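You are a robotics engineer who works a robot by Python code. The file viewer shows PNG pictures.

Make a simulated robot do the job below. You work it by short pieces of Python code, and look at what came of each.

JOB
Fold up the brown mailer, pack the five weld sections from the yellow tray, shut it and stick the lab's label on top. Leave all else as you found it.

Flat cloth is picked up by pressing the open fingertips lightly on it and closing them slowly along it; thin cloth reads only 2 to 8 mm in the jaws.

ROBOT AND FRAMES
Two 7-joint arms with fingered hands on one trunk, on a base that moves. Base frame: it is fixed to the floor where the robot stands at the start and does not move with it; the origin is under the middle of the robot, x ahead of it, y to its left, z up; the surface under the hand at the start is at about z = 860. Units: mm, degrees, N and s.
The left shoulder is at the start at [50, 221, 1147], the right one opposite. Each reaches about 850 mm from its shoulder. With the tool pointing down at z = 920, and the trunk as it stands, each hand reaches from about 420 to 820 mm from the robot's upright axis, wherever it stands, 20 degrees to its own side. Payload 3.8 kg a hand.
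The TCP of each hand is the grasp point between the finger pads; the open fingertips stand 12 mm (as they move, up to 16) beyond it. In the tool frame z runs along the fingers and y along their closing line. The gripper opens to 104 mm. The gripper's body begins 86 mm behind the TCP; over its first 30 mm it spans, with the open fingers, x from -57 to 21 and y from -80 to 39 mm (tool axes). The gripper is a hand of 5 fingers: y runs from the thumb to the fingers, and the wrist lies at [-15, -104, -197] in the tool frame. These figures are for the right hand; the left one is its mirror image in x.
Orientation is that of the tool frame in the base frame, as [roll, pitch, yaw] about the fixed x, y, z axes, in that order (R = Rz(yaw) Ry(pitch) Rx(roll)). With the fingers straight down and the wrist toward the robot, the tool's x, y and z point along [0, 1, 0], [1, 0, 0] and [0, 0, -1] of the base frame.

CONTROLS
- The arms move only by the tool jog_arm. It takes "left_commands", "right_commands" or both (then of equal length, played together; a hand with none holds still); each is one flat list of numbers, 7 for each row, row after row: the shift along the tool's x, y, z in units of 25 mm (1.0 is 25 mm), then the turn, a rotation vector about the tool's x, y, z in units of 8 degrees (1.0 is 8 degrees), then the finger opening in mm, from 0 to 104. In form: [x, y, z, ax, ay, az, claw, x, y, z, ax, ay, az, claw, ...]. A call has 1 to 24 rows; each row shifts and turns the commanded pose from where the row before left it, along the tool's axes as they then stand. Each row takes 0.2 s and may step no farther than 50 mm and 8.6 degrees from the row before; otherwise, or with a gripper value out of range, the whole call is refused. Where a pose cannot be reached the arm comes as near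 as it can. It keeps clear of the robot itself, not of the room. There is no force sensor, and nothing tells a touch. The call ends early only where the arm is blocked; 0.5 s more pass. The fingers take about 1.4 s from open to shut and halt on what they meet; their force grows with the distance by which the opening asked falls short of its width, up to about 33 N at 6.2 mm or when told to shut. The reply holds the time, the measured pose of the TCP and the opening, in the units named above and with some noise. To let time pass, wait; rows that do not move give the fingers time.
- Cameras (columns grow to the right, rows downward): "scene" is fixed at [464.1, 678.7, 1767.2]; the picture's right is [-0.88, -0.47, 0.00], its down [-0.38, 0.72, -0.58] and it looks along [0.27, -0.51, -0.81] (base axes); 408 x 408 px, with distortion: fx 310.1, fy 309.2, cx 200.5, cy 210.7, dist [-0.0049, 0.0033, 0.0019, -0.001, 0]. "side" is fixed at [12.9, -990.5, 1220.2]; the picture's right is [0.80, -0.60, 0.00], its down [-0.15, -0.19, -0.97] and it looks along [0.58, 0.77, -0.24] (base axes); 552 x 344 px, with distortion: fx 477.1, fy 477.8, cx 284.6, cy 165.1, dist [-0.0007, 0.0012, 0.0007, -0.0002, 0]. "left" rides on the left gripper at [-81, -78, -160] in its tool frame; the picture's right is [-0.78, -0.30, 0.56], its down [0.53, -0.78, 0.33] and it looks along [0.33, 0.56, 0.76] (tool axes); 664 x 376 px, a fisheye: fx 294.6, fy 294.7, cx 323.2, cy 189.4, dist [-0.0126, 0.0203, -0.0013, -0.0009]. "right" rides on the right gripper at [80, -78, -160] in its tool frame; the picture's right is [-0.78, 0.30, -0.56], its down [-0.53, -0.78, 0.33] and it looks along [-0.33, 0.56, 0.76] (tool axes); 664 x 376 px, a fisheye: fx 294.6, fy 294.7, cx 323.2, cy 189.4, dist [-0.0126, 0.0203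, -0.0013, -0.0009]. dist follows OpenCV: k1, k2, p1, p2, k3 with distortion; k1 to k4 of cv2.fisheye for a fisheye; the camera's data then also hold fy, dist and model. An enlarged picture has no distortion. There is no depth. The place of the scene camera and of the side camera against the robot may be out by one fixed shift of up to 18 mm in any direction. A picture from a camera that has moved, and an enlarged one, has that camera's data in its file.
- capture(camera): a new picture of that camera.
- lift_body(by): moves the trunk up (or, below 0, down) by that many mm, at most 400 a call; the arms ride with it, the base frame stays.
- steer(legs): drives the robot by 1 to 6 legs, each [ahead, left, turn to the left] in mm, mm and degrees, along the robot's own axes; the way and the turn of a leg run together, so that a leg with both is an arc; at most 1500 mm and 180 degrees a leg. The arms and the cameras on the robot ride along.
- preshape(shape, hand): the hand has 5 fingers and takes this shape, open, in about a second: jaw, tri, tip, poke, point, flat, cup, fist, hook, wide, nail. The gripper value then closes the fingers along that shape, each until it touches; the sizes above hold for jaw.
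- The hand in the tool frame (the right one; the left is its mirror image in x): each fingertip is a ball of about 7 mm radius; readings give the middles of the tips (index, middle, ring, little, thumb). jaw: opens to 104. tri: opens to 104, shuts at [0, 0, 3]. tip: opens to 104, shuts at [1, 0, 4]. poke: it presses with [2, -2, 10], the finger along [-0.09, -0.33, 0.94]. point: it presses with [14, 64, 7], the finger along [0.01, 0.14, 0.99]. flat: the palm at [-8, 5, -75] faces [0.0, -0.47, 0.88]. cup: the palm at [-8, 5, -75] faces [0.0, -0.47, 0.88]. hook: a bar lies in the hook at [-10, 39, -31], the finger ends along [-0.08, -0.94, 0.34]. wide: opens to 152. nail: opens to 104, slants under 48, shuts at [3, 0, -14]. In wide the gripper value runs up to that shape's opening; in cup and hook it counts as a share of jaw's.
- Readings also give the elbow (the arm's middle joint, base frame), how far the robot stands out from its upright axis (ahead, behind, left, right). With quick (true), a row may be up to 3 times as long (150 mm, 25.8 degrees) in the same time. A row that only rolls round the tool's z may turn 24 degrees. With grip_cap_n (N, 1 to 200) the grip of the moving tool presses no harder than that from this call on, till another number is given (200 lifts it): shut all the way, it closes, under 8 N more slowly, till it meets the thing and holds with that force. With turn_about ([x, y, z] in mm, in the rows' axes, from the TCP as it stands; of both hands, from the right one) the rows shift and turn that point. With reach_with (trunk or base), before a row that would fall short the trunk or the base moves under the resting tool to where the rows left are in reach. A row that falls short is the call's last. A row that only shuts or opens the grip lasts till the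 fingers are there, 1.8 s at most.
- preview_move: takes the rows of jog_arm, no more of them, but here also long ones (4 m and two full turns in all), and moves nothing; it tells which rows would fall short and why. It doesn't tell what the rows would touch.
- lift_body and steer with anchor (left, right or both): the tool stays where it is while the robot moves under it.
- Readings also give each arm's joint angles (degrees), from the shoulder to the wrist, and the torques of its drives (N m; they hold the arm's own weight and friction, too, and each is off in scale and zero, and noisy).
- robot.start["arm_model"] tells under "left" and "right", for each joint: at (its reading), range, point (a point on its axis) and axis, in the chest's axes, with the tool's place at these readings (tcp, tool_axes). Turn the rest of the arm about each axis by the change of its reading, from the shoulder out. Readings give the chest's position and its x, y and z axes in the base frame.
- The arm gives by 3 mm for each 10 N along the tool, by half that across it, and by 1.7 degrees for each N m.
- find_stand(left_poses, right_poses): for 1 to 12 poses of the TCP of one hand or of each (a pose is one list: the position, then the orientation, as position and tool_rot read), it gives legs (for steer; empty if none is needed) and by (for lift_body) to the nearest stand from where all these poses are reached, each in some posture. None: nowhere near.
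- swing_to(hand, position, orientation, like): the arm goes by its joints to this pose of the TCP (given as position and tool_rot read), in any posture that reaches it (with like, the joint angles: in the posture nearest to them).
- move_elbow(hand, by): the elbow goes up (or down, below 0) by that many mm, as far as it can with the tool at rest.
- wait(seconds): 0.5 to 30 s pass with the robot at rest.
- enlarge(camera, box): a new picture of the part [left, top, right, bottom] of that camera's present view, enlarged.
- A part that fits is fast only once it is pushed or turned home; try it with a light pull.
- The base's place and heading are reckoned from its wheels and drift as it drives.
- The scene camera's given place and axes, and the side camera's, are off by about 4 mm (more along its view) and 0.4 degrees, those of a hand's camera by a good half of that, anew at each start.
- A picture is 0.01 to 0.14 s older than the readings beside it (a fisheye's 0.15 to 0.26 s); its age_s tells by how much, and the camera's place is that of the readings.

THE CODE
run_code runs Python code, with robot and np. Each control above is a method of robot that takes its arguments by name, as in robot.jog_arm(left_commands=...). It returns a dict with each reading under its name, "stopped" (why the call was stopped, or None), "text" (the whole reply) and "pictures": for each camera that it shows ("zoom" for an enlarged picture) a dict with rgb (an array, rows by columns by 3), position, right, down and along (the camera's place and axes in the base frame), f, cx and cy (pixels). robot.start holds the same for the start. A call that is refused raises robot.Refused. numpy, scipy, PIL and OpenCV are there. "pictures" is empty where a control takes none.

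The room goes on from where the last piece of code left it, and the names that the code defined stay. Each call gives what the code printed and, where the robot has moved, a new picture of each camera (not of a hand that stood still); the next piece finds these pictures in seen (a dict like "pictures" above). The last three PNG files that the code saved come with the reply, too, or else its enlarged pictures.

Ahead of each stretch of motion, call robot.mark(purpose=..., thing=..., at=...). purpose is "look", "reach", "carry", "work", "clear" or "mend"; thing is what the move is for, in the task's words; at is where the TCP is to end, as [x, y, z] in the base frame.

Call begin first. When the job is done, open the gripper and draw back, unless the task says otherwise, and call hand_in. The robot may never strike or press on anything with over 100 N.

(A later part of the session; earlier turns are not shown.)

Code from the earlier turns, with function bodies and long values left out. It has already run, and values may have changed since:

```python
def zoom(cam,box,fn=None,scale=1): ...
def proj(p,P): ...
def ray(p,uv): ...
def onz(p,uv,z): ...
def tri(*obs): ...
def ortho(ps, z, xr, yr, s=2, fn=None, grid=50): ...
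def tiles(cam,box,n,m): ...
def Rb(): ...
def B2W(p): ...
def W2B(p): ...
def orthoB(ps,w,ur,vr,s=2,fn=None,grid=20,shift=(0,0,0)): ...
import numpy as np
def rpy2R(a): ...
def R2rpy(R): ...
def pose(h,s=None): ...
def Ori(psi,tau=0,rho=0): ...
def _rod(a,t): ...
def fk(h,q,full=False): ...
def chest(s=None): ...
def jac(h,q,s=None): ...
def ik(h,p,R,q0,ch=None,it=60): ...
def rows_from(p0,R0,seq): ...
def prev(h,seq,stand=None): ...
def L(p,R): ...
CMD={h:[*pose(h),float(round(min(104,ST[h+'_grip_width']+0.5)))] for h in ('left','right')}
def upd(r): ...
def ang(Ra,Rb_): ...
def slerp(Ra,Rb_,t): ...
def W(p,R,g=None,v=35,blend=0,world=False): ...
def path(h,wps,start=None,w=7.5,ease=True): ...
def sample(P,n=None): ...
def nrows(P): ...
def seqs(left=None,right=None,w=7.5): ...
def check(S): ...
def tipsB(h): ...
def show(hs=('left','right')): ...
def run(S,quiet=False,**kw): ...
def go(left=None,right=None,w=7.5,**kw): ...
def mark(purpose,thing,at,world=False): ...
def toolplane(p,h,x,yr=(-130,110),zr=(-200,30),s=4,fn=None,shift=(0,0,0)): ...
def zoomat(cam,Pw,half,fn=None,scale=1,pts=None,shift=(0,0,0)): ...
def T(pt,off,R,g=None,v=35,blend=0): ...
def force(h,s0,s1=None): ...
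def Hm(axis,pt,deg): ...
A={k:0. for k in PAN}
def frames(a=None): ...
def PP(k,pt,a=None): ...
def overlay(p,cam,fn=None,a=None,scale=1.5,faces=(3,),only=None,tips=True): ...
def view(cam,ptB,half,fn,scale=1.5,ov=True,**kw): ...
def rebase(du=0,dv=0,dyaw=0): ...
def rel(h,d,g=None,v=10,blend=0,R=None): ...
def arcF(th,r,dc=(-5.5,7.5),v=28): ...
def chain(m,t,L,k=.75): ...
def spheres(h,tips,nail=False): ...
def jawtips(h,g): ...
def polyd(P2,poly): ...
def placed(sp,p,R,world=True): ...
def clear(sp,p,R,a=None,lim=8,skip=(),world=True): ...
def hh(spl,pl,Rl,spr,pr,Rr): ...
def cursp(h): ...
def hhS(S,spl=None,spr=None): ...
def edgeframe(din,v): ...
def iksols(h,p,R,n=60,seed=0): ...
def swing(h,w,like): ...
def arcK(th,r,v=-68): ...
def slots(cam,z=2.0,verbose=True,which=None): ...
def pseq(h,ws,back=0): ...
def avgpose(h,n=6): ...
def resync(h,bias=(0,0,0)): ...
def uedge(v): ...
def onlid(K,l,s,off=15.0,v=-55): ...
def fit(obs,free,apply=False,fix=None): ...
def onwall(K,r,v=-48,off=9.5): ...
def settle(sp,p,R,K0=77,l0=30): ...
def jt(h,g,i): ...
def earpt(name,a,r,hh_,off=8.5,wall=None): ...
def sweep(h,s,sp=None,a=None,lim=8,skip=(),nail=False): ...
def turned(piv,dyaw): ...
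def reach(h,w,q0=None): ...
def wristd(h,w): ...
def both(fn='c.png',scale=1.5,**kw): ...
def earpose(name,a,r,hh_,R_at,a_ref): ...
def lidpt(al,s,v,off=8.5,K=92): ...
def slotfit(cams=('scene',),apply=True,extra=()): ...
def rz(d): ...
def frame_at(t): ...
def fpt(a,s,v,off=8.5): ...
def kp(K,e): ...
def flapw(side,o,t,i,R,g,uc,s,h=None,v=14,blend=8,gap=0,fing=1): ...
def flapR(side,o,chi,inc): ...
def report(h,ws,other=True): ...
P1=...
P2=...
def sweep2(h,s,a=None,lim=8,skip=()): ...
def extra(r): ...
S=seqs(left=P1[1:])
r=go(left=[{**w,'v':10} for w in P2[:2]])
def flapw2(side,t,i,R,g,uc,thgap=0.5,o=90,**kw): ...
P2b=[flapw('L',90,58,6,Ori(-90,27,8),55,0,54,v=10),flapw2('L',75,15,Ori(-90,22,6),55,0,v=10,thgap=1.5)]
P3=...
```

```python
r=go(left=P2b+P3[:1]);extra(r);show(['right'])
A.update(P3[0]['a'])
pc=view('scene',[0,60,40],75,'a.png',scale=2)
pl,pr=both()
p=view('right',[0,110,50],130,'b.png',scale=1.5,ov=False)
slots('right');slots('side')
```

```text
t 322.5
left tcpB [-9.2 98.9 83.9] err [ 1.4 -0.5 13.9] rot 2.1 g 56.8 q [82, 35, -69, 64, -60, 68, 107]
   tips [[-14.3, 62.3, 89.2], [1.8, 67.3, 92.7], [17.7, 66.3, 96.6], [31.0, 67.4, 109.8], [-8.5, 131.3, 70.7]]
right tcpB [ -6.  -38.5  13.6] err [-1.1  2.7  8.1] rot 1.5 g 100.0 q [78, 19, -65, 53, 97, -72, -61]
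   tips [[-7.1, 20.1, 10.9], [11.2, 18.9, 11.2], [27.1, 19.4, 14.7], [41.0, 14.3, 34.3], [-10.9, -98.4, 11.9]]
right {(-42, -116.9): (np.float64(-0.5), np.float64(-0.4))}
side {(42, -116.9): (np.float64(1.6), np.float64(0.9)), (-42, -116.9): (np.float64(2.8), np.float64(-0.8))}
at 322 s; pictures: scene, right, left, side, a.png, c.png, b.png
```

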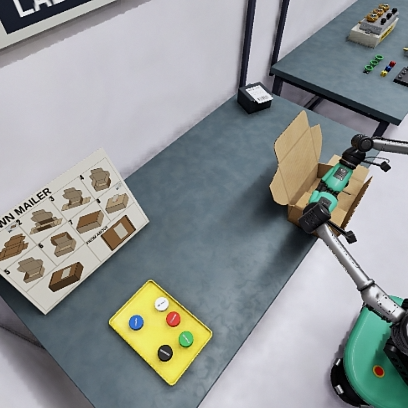

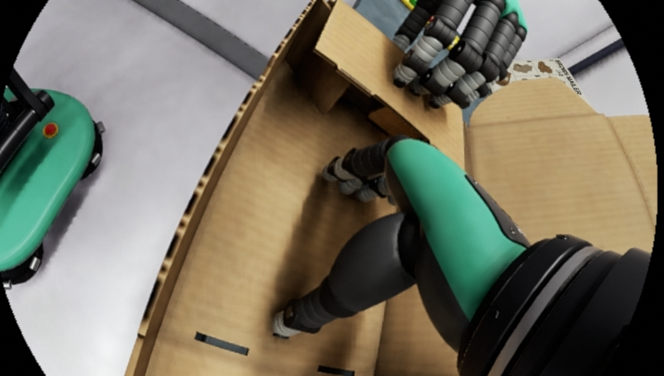

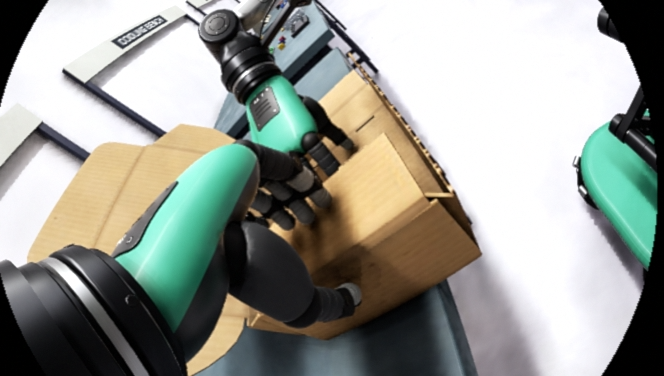

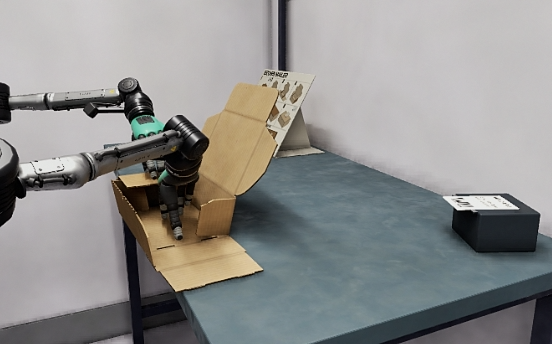

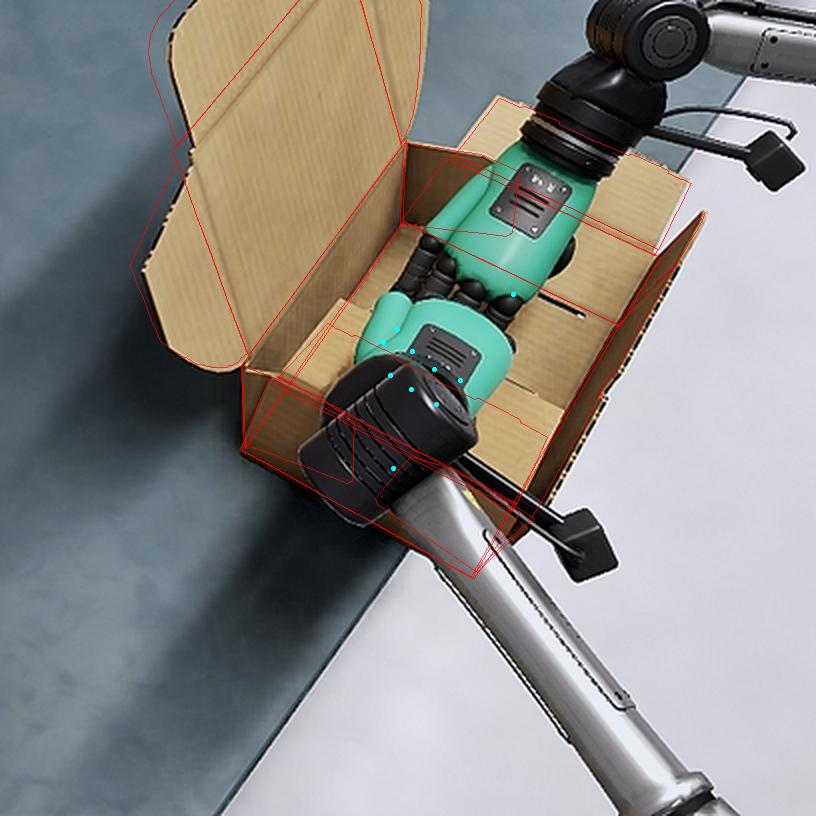

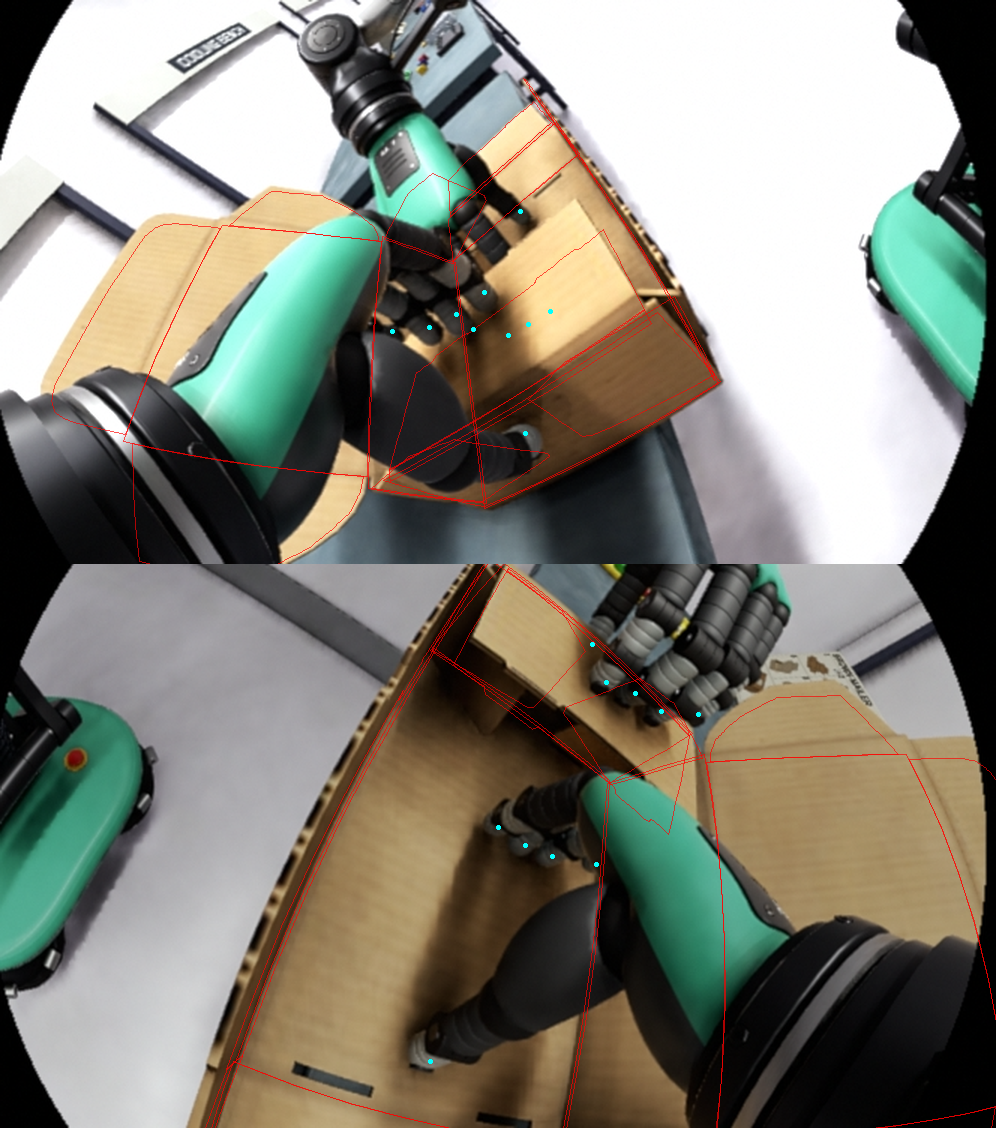

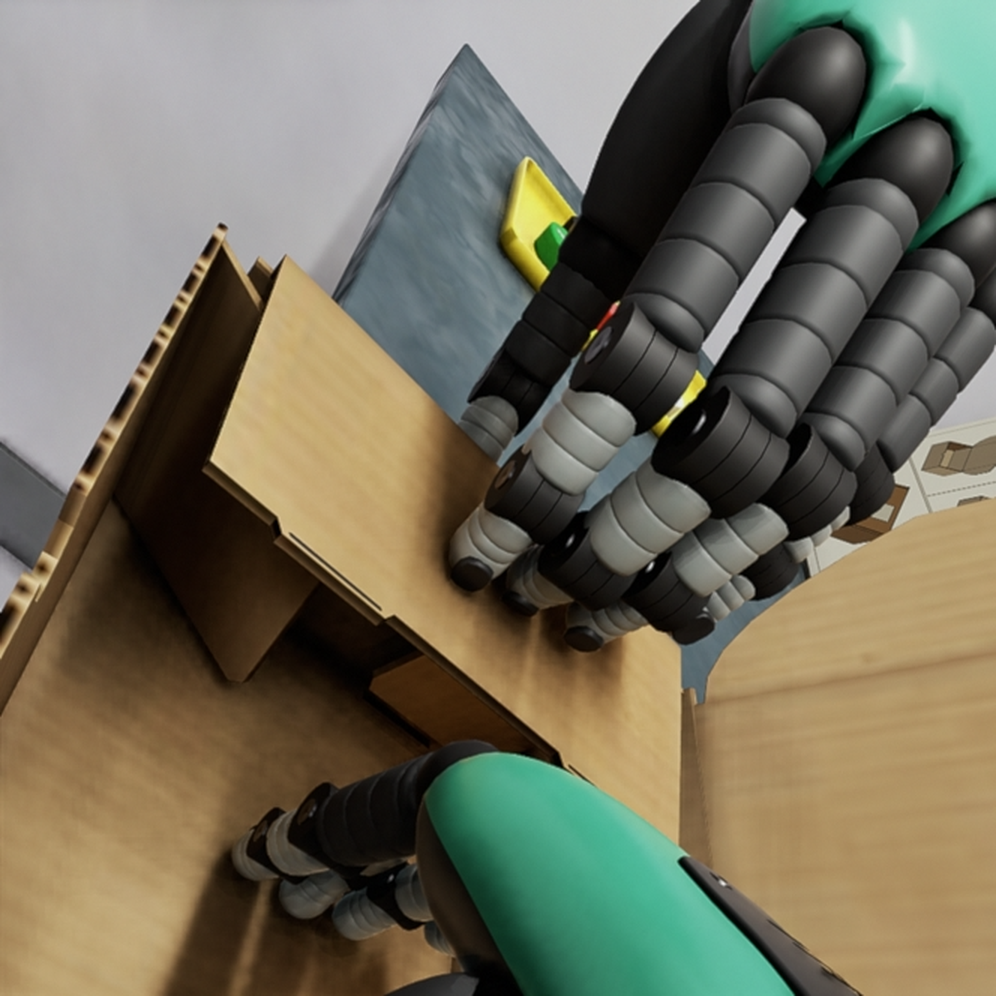

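```python
obs=[(p,'right',(208,462),1.5,'iL',[-73.7,284.6,0]),(p,'right',(286,257),1.5,'iL',[-76.5,208,0]),(p,'right',(236,682),1.5,'eFL',[-84,193.5,1.5]),(p,'right',(221,226),1.5,'F',[-157,120.5,1.5]),(p,'right',(260,259),1.5,'oL',[-80.5,201.2,1.5]),
(pl,'left',(579,198),1.5,'iL',[-73.7,284.6,0]),(pl,'left',(634,293),1.5,'iL',[-76.5,208,0]),(pl,'left',(661,297),1.5,'oL',[-80.5,201.2,0]),(pl,'left',(682,293),1.5,'F',[-157,120.5,1.5]),(pc,'scene',(341,297),2,'iL',[73.7,284.6,0]),(pc,'scene',(565,408),2,'iL',[-73.7,284.6,0]),(pc,'scene',(247,367),2,'K',[156.7,120.5,1.5])]
fit(obs,['oL','tL','iL','eFL','F','K'],apply=True)
A['eKL']=115
overlay(p,'right','b.png',scale=1.5,faces=(0,3),only=['oL','tL','iL','eFL','eKL','F'])
```

```text
{'oL': 94.3, 'tL': 40.8, 'iL': 49.1, 'eFL': 136.9, 'F': 79.5, 'K': 77.6} res px [10, 8, 13, 7, 0, -1, 7, -4, 13, 7, -3, 1, -2, 1, -6, 10, 4, -3, 0, 0, 0, 2, 0, 0]
at 322 s; pictures: b.png
```

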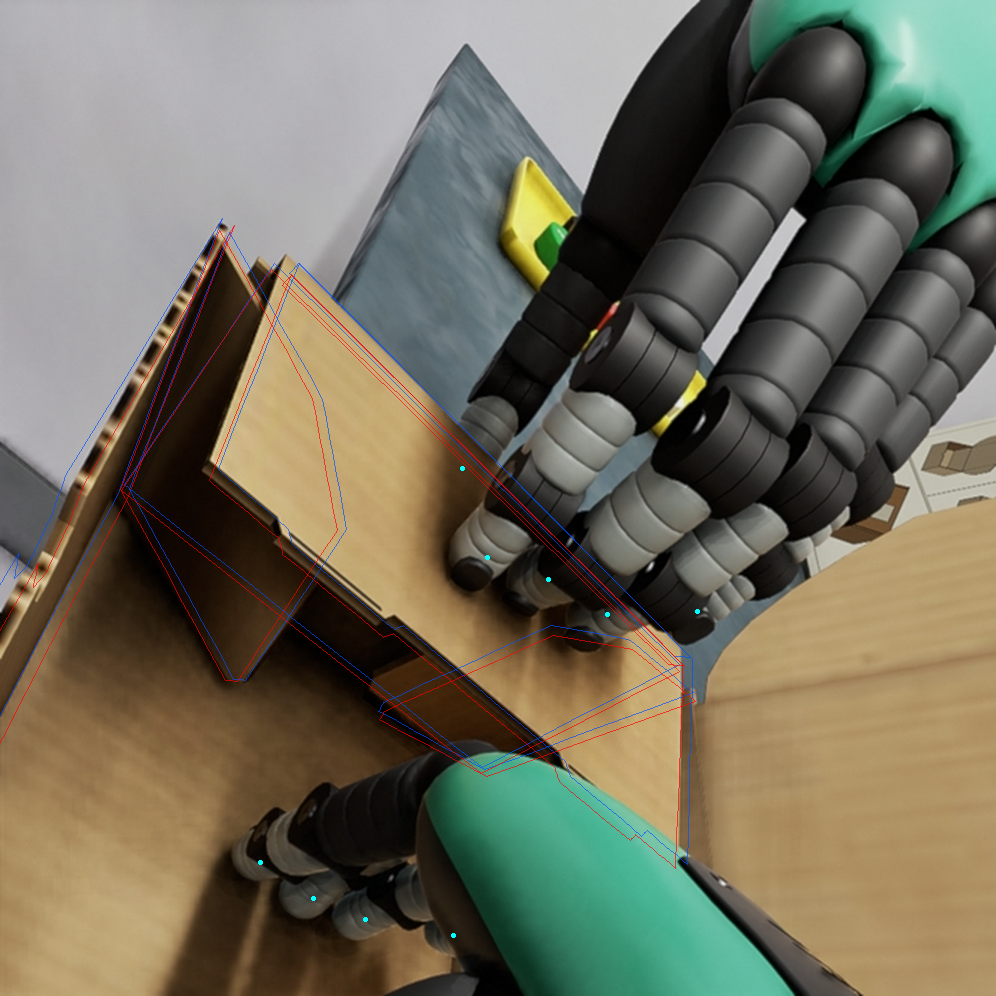

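```python
A.update(oL=93,tL=33,iL=34,eKR=78,K=76)
wl=flapw('L',93,32,33,Ori(-90,24,6),55,0,53,v=10);print(wl['tip'].round())
mark('mend','mailer: ease the left inner wall off the ears',W2B(wl['p']))
go(left=[wl])
def kpR(K,e): return PP('eKR',[79.5+40,-120.5-52,1.5],{'K':K,'eKR':e})
Ra=Ori(82,0,-8);Rc2=Ori(86,0,-18)
p0=W2B(CMD['right'][0])
wR=[W(p0+[0,0,30],Ori(87),96,v=16,blend=10),W([12,-66,105],Ori(86,0,-4),62,v=28,blend=25),W(kpR(76,78)+[-10,0,68],Ra,40,v=25,blend=15),W(kpR(76,78),Ra,38,v=15)]
S=seqs(right=wR);print(len(S['right']),sweep2('right',S['right'][1:]),hhS(S),wristd('right',wR[-1]));check(S)
pl,pr=both()
```

```text
[  0.  70. 113.]
t 324.0
left tcpB [ -7.3 102.8  99.6] err [ 2.5 -0.7 -2. ] rot 0.4 g 53.7 q [79, 36, -64, 63, -53, 70, 102]
   tips [[-12.5, 71.4, 108.7], [3.2, 69.1, 111.7], [18.7, 71.7, 116.9], [32.1, 74.4, 129.9], [-5.9, 132.9, 81.9]]
13 {'eKR:lit3': (4.7, 11), 'K:lit3': (5.2, 11), 'lid:lit3': (6.8, 11), 'eKR:ring3': (8.0, 11), 'table': (18.0, 0, 'mid3')} (63.5, 'mid3', 'mid1', 2) 586
right 13 rows: every row is in reach
at 324 s; pictures: scene, left, side, c.png
```

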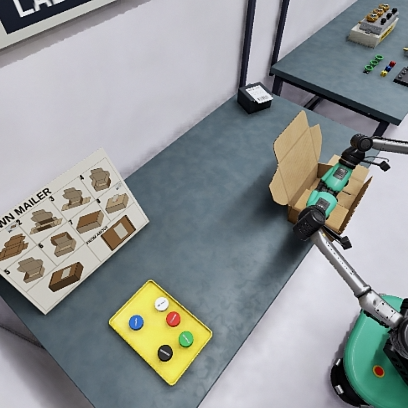

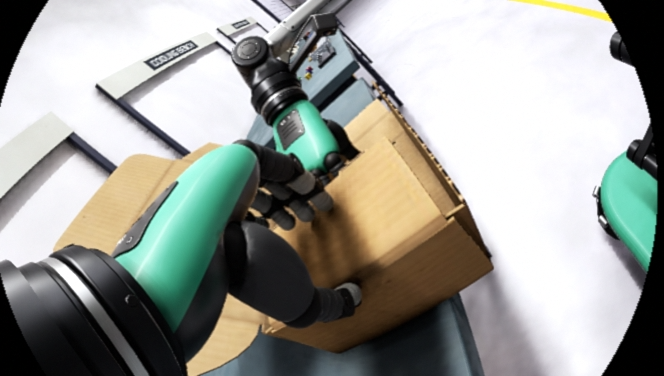

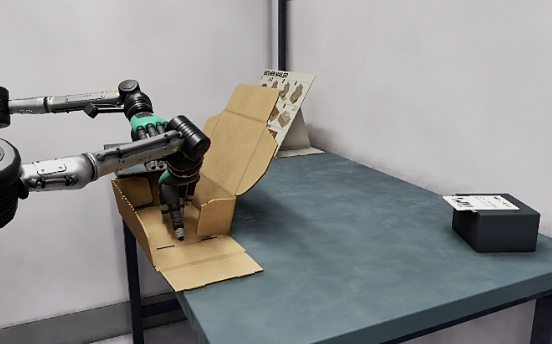

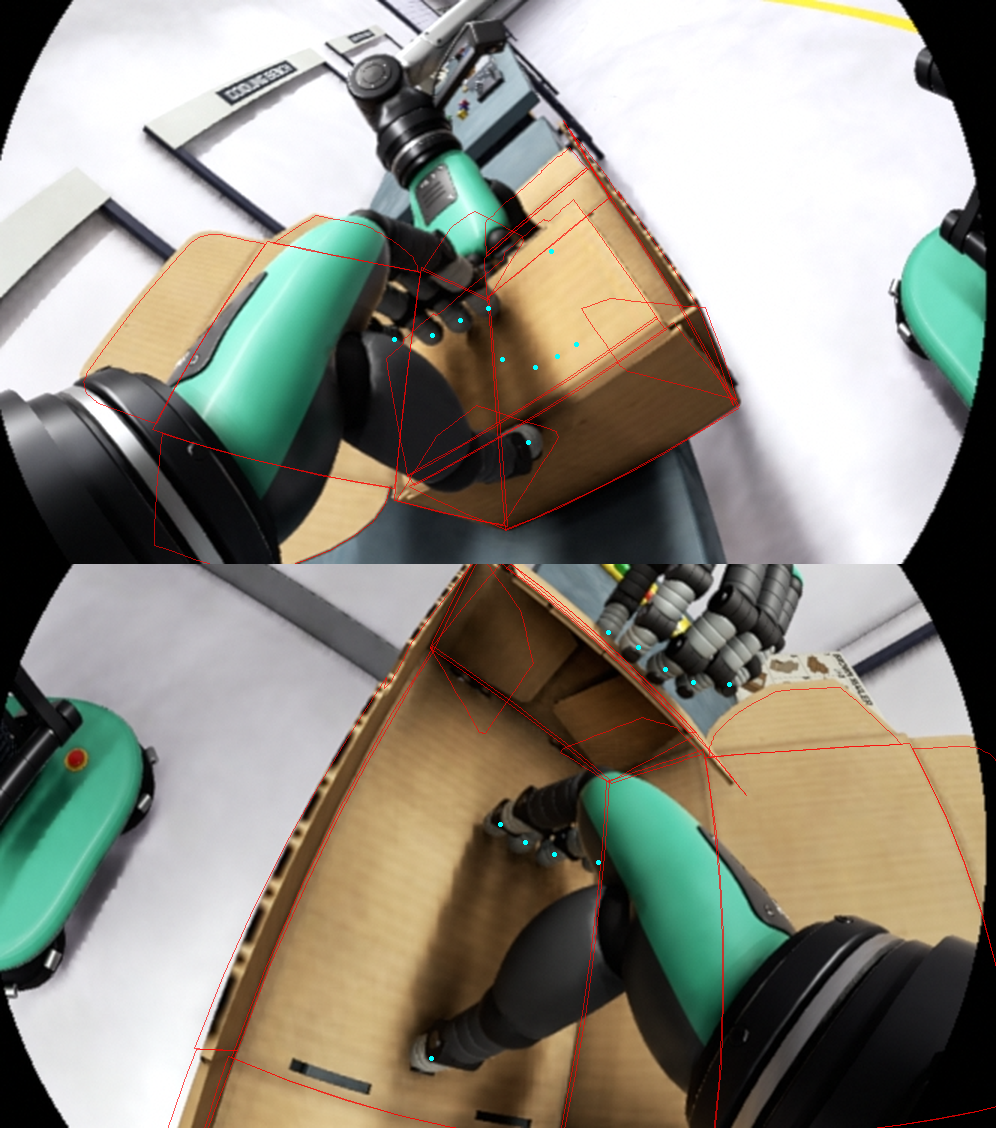

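```python
A.update(oL=90,eFL=93,eKL=88,F=83)
mark('mend','mailer: hold the back wall upright by its right ear',kpR(76,78))
run(S,quiet=True)
go(right=[W(kpR(76,78),Ra,0)],quiet=True);show(['right'])
w2=[W(kpR(85,83),slerp(Ra,Rc2,.5),0,v=6,blend=6),W(kpR(93,86)+[0,0,-3],Rc2,0,v=6)]
r=go(right=w2);extra(r);show(['left'])
A.update(K=92,eKR=86)
pc=view('scene',[0,60,40],75,'a.png',scale=2)
pl,pr=both()
slots('right');slots('side');slots('scene')
```

```text
right tcpB [  40.9 -129.7   51.9] err [ 1.1  1.7 -0.7] rot 0.4 g 6.4 q [82, 26, -62, 52, 96, -74, -68]
   tips [[36.6, -121.0, 46.7], [52.4, -125.6, 49.1], [69.8, -120.8, 56.0], [83.0, -116.9, 69.8], [39.7, -144.6, 48.9]]
t 330.8
right tcpB [  26.4 -122.2   38.2] err [0.8 1.9 2.5] rot 0.6 g 1.9 q [76, 34, -62, 69, 92, -64, -68]
   tips [[22.0, -117.5, 33.6], [34.0, -118.8, 38.0], [51.2, -118.8, 48.9], [63.0, -113.0, 63.2], [25.4, -129.9, 36.9]]
left tcpB [ -7.8 102.1 100.1] err [ 2.  -1.4 -1.5] rot 0.5 g 54.8 q [79, 36, -64, 63, -53, 70, 102]
   tips [[-14.5, 69.6, 109.6], [2.7, 68.4, 112.1], [18.3, 71.0, 117.4], [31.7, 73.7, 130.4], [-5.7, 133.6, 82.9]]
right {(42, -116.9): (np.float64(-8.6), np.float64(-10.4)), (-42, -116.9): (np.float64(-2.8), np.float64(-9.9))}
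side {(42, 116.9): (np.float64(-2.9), np.float64(-8.5)), (-42, 116.9): (np.float64(7.5), np.float64(-8.2)), (-42, -116.9): (np.float64(0.8), np.float64(-7.9))}
scene {(-42, -116.9): (np.float64(0.1), np.float64(-8.9))}
at 331 s; pictures: scene, right, side, a.png, c.png
```

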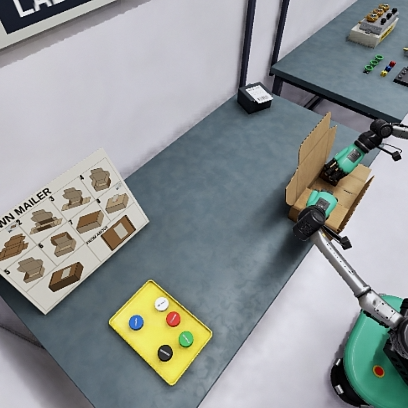

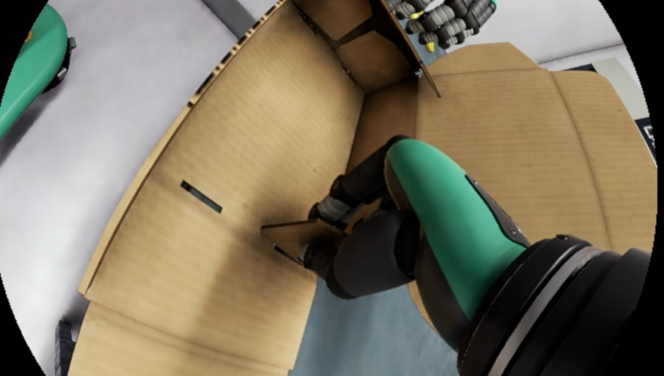

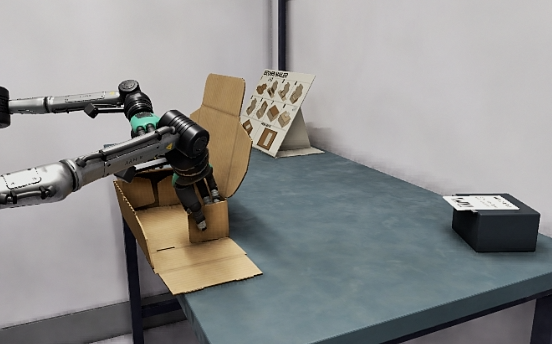

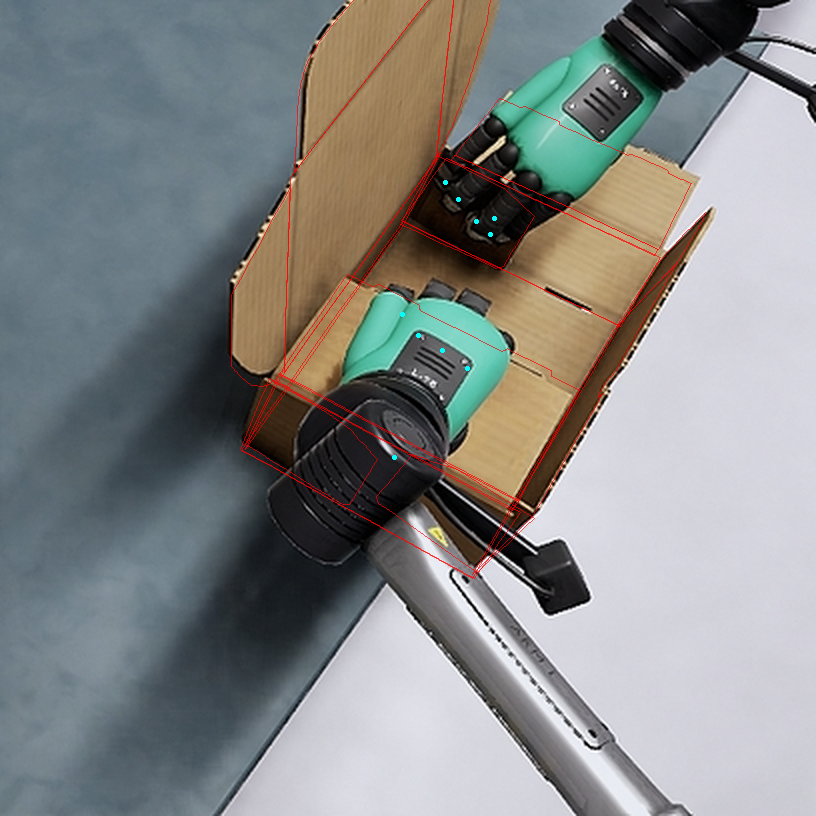

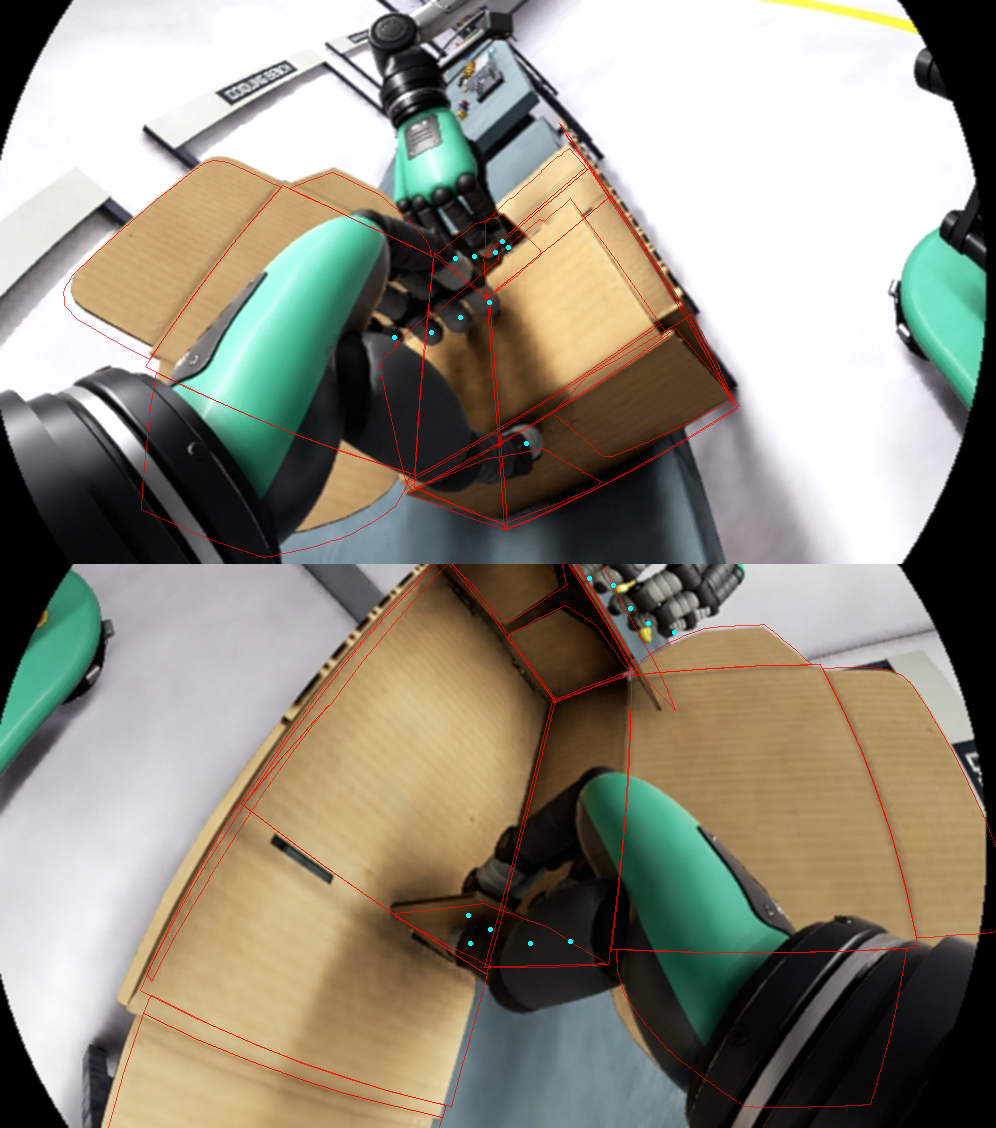

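```python
rebase(-0.8,-8.7,0);A.update(oL=85,eKR=93)
P2b=[flapw2('L',42,42,Ori(-90,22,6),55,0,v=8,thgap=3,o=89)]
P3=[flapw2('L',52,53,Ori(-90,14,5),55,0,v=8,thgap=1.5),flapw2('L',60,60,Ori(-90,6,4),55,0,v=8,thgap=1),flapw2('L',67,67,Ori(-90,0,3),55,0,v=8,thgap=1)]
print([round(w.get('s',0)) for w in P2b+P3],[w['tip'].round() for w in P2b+P3]);report('left',P2b+P3)
S=seqs(left=P2b+P3[:1]);n=len(S['left'])
sr=seqs(right=[rel('right',[0,0,-2],v=3)])['right'];S['right']=sr+[sr[-1]]*(n-len(sr))
mark('work','mailer: roll the left inner wall over the ears',W2B(P3[-1]['p']))
r=run(S);extra(r)
A.update(P3[0]['a'])
pl,pr=both()
p=view('right',[0,110,50],110,'b.png',scale=1.5,ov=False)
slots('right');slots('side');slots('scene')
```

```text
{'o': array([ 381.86654116, -119.99987732,  860.        ]), 'yaw': np.float64(-9.024229142911777)}
[51, 52, 57, 66] [array([  0.,  72., 100.]), array([ 0., 66., 79.]), array([ 0., 64., 62.]), array([ 0., 64., 42.])]
[89, 42, 42] [-10. 105.  90.] {'oL:th3': 3.0, 'tL:th3': 4.7, 'iL:idx3': 0.0, 'iL:mid3': 1.3} table 67 wd 556 138.3
[90, 52, 53] [-11. 100.  73.] {'oL:th3': 1.5, 'iL:idx3': 0.0, 'iL:mid3': 1.0} table 55 wd 555 131.0
[90, 60, 60] [-11.  99.  61.] {'oL:th2': 4.1, 'oL:th3': 1.0, 'iL:idx3': -0.0, 'iL:mid3': 0.6} table 48 wd 556 126.3
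[90, 67, 67] [-11.  98.  45.] {'oL:th2': 1.7, 'oL:th3': 1.0, 'tL:th2': 2.4, 'iL:idx3': 0.0, 'iL:mid3': 0.3, 'iL:ring3': 4.5} table 34 wd 560 122.2
t 332.1
left tcpB [ -7.4 100.2  73.1] err [ 3.2 -0.2 -0.4] rot 0.2 g 55.0 q [82, 34, -70, 64, -61, 68, 108]
   tips [[-13.6, 65.7, 76.5], [3.7, 65.1, 78.9], [19.3, 66.9, 84.3], [32.9, 67.5, 97.4], [-5.9, 134.3, 61.6]]
right tcpB [  27.2 -113.3   38.2] err [0.8 2.1 4.5] rot 0.6 g 1.9 q [76, 34, -62, 69, 92, -64, -69]
   tips [[22.8, -110.4, 33.9], [36.3, -110.0, 37.8], [52.9, -111.1, 48.7], [63.7, -103.8, 63.3], [26.3, -121.0, 37.0]]
right {(42, -116.9): (np.float64(-7.3), np.float64(-0.5)), (-42, -116.9): (np.float64(-2.0), np.float64(1.4))}
side {(42, 116.9): (np.float64(-12.0), np.float64(1.9)), (-42, -116.9): (np.float64(1.7), np.float64(0.8))}
scene {(-42, -116.9): (np.float64(0.8), np.float64(-0.1))}
at 332 s; pictures: scene, left, side, c.png, b.png
```

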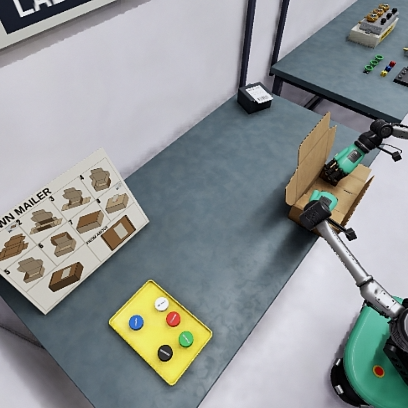

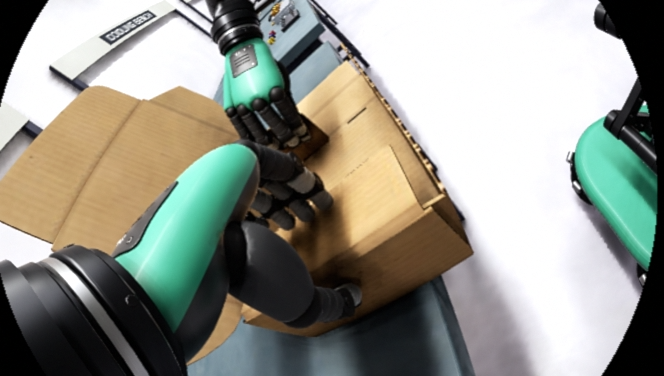

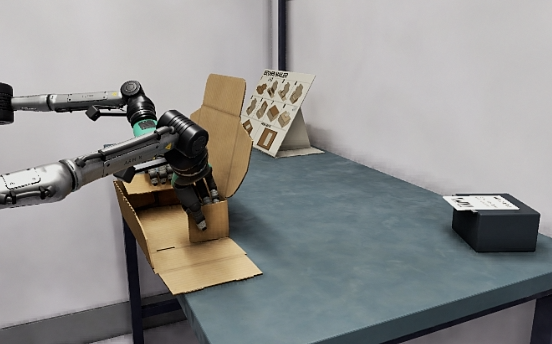

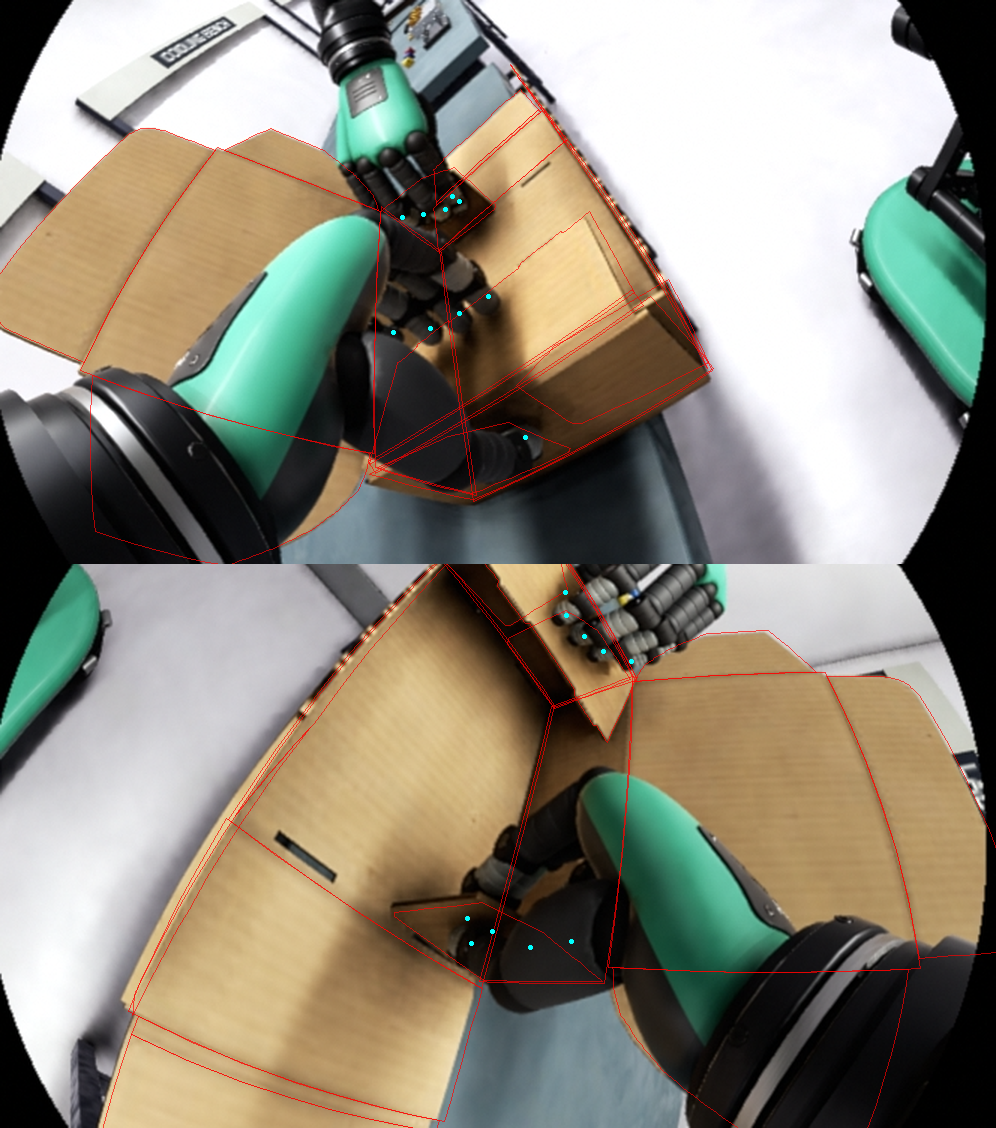

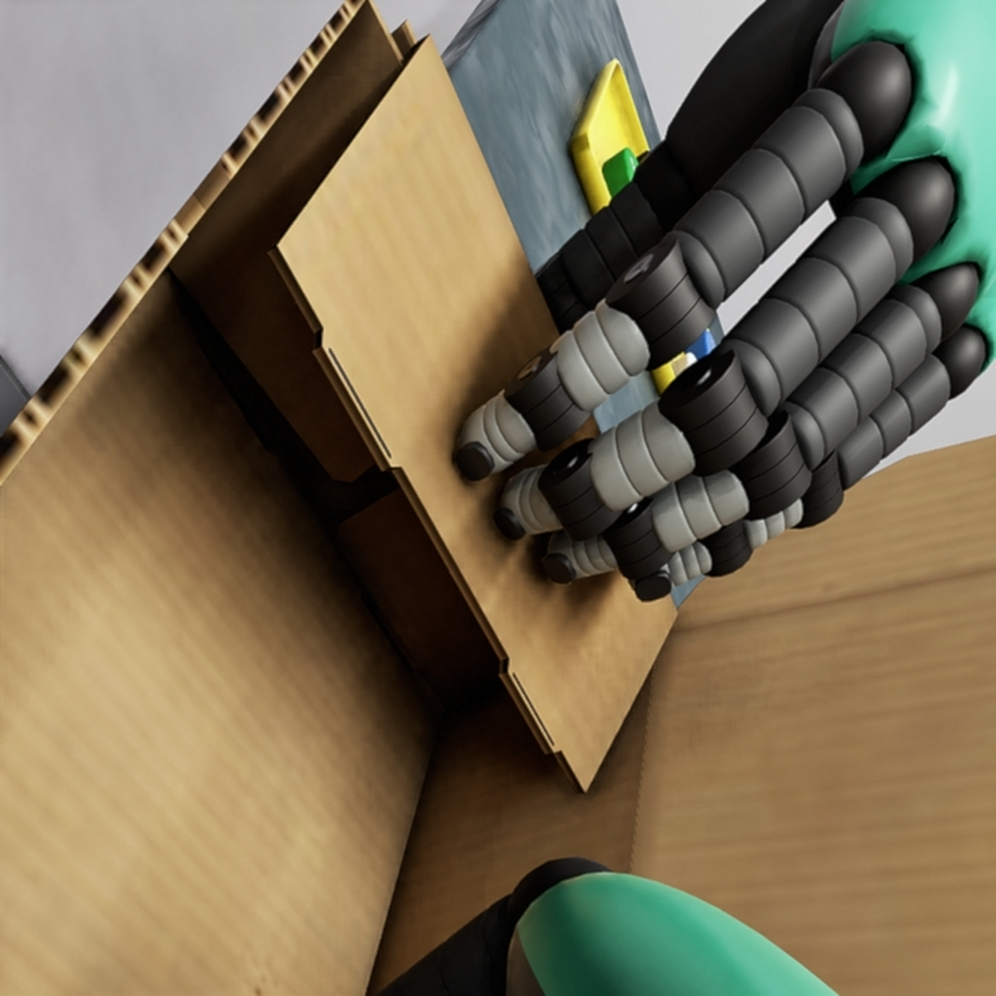

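```python
P3=[flapw2('L',60,60,Ori(-90,6,4),55,-2,v=8,thgap=0),flapw2('L',67,67,Ori(-90,0,3),55,-2,v=8,thgap=-0.5)]
print([round(w['s']) for w in P3])
r=go(left=P3);extra(r);show(['right'])
A.update(P3[1]['a'])
pl,pr=both()
p=view('right',[0,110,50],110,'b.png',scale=1.5,ov=False)
slots('right');slots('side');slots('scene')
```

```text
[58, 68]
t 333.7
left tcpB [-11.1  95.5  43.7] err [ 2.1 -1.2 -0.1] rot 0.4 g 55.0 q [87, 29, -78, 63, -70, 70, 117]
   tips [[-16.8, 62.1, 38.9], [1.1, 61.3, 39.2], [16.3, 61.1, 45.9], [30.3, 58.8, 58.4], [-10.3, 131.4, 40.6]]
right tcpB [  26.9 -113.2   38.7] err [0.5 2.2 5. ] rot 0.5 g 0.6 q [76, 34, -62, 69, 92, -64, -69]
   tips [[22.4, -110.2, 34.4], [39.5, -109.3, 39.5], [52.4, -112.1, 48.4], [63.4, -103.6, 63.8], [25.9, -120.8, 37.5]]
right {(-42, 116.9): (np.float64(12.0), np.float64(-8.0)), (42, -116.9): (np.float64(-6.1), np.float64(-0.5)), (-42, -116.9): (np.float64(-1.2), np.float64(1.2))}
side {(-42, -116.9): (np.float64(1.7), np.float64(0.8))}
scene {(-42, 116.9): (np.float64(15.1), np.float64(9.6)), (-42, -116.9): (np.float64(0.9), np.float64(-0.1))}
at 334 s; pictures: scene, left, side, c.png, b.png
```

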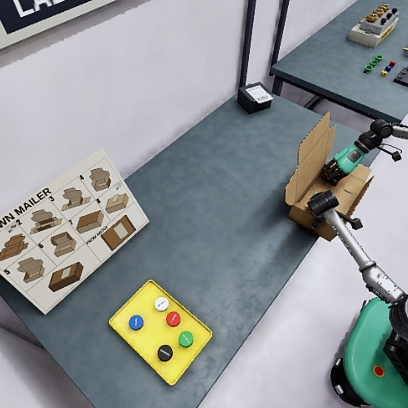

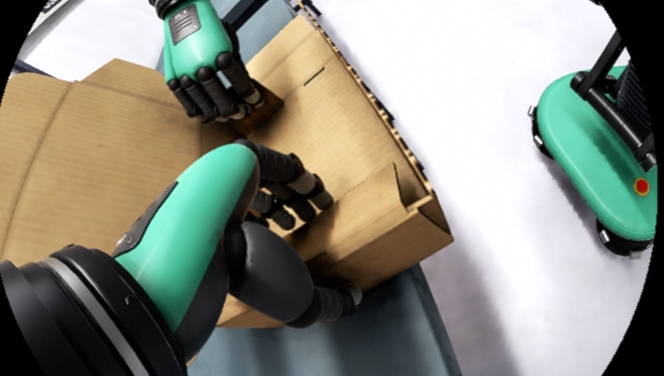

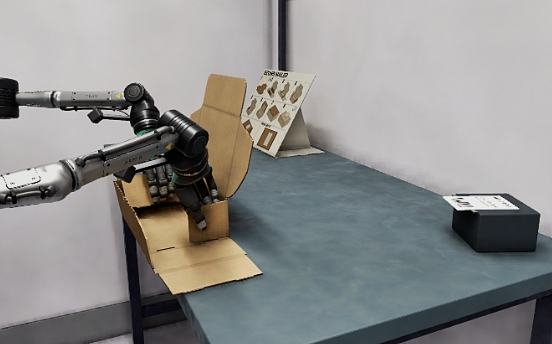

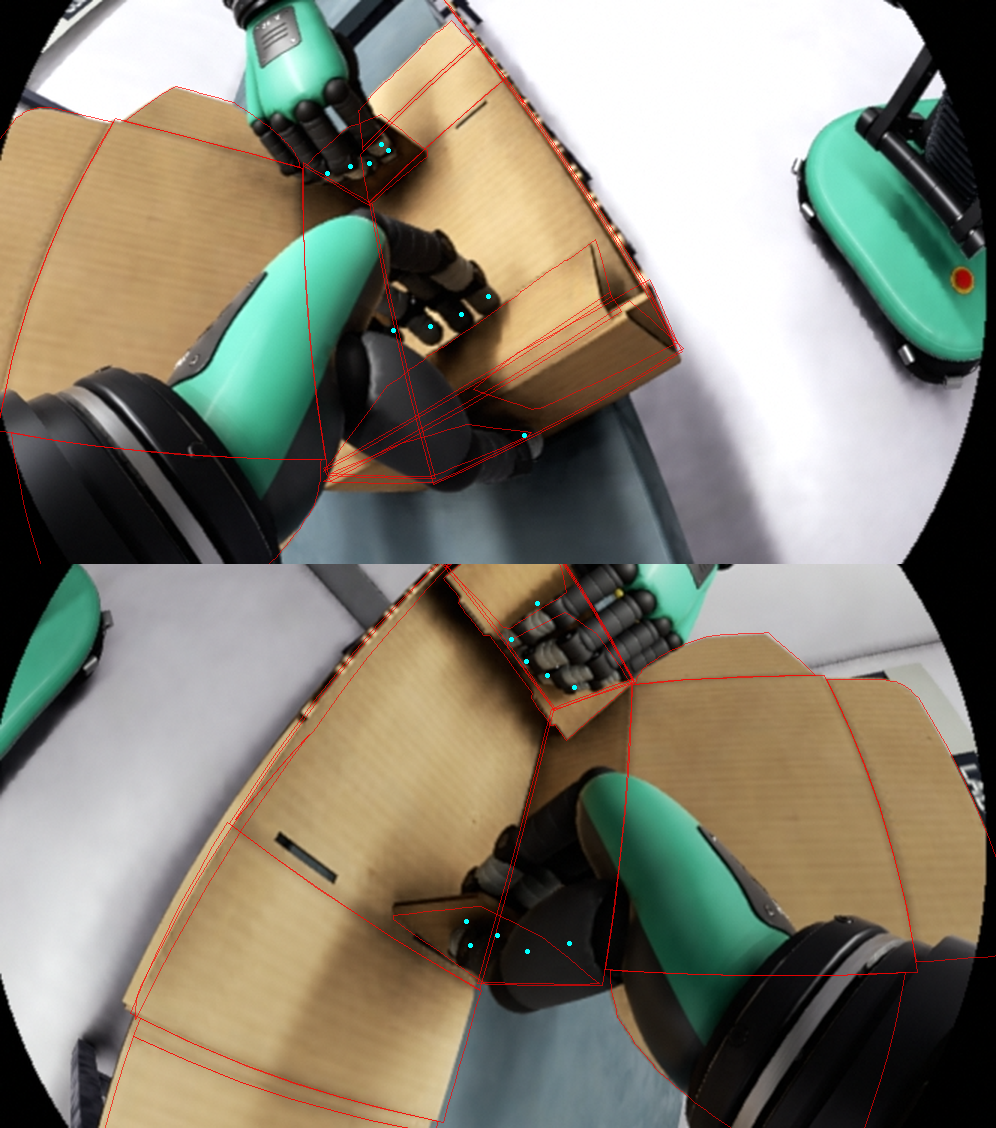

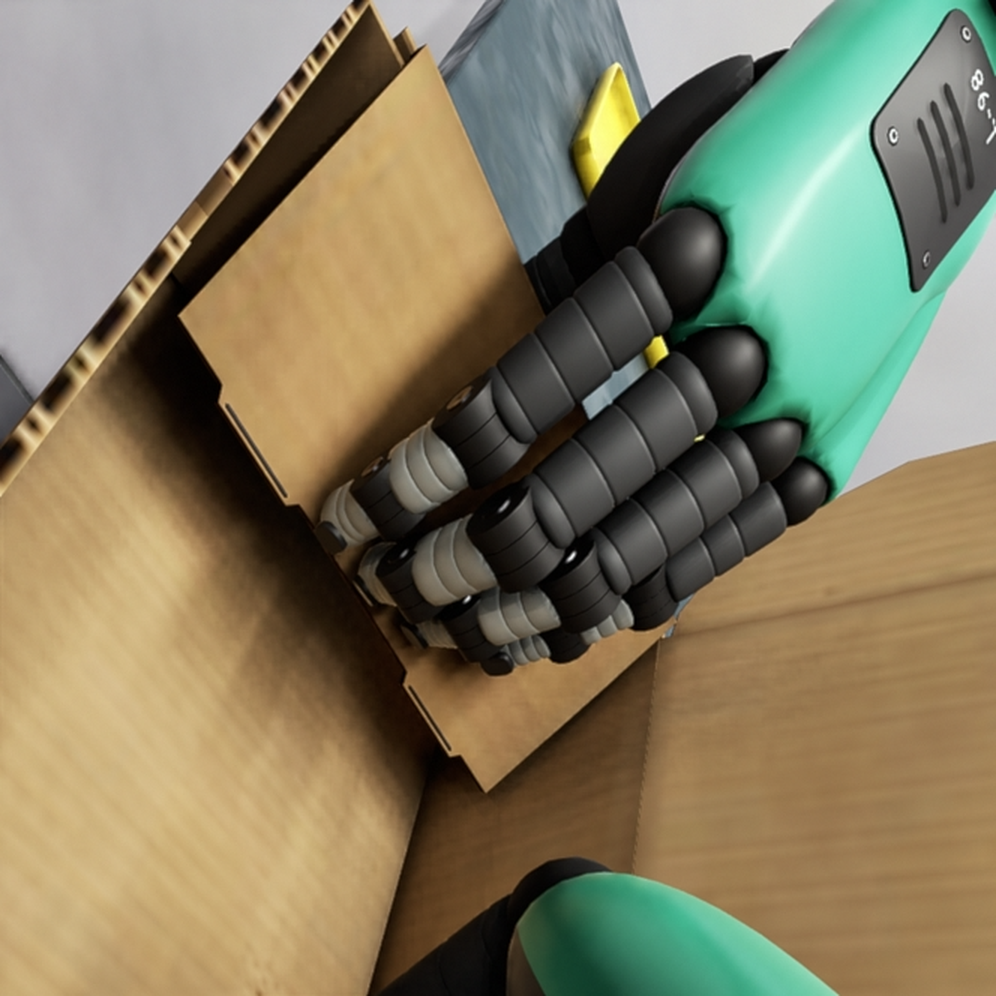

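```python
Rq=Ori(-90,0,2)
def rowsB(lst): return [(B2W(p),Rb()@R,g) for p,R,g in lst]
sl=rowsB([([-13,102,43.5],Rq,43),([-13,108,42],Rq,31),([-13,114,40],Rq,19),([-13,119.5,38],Rq,7),([-13,120.5,37],Rq,0),([-13,120.5,37],Rq,0)])
mark('work','mailer: press the left inner wall out against the ears',[-13,120.5,37])
r=run({'left':sl},grip_cap_n=200);extra(r);show(['right'])
A.update(oL=90,tL=80,iL=100)
pl,pr=both()
p=view('right',[0,110,40],110,'b.png',scale=1.5,ov=False)
slots('right');slots('side');slots('scene')
```

```text
t 335.2
left tcpB [-11.1 116.6  36.4] err [ 1.9 -3.9 -0.6] rot 0.5 g 42.8 q [86, 31, -78, 62, -69, 71, 114]
   tips [[-16.9, 84.8, 31.7], [-0.4, 85.1, 33.3], [15.1, 86.1, 36.5], [30.7, 89.3, 49.8], [-10.8, 139.9, 33.6]]
right tcpB [  27.1 -112.    38.6] err [0.7 3.4 4.9] rot 0.7 g 0.5 q [76, 34, -62, 69, 92, -64, -69]
   tips [[22.6, -109.1, 34.3], [39.7, -108.0, 39.4], [52.7, -109.6, 48.0], [63.5, -102.3, 63.7], [26.8, -120.1, 37.6]]
right {(-42, 116.9): (np.float64(7.7), np.float64(-10.5)), (42, -116.9): (np.float64(-8.0), np.float64(1.1)), (-42, -116.9): (np.float64(-1.2), np.float64(4.0))}
side {(-42, -116.9): (np.float64(1.4), np.float64(3.9))}
scene {(-42, -116.9): (np.float64(0.6), np.float64(3.0))}
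at 338 s; pictures: scene, left, side, c.png, b.png
```

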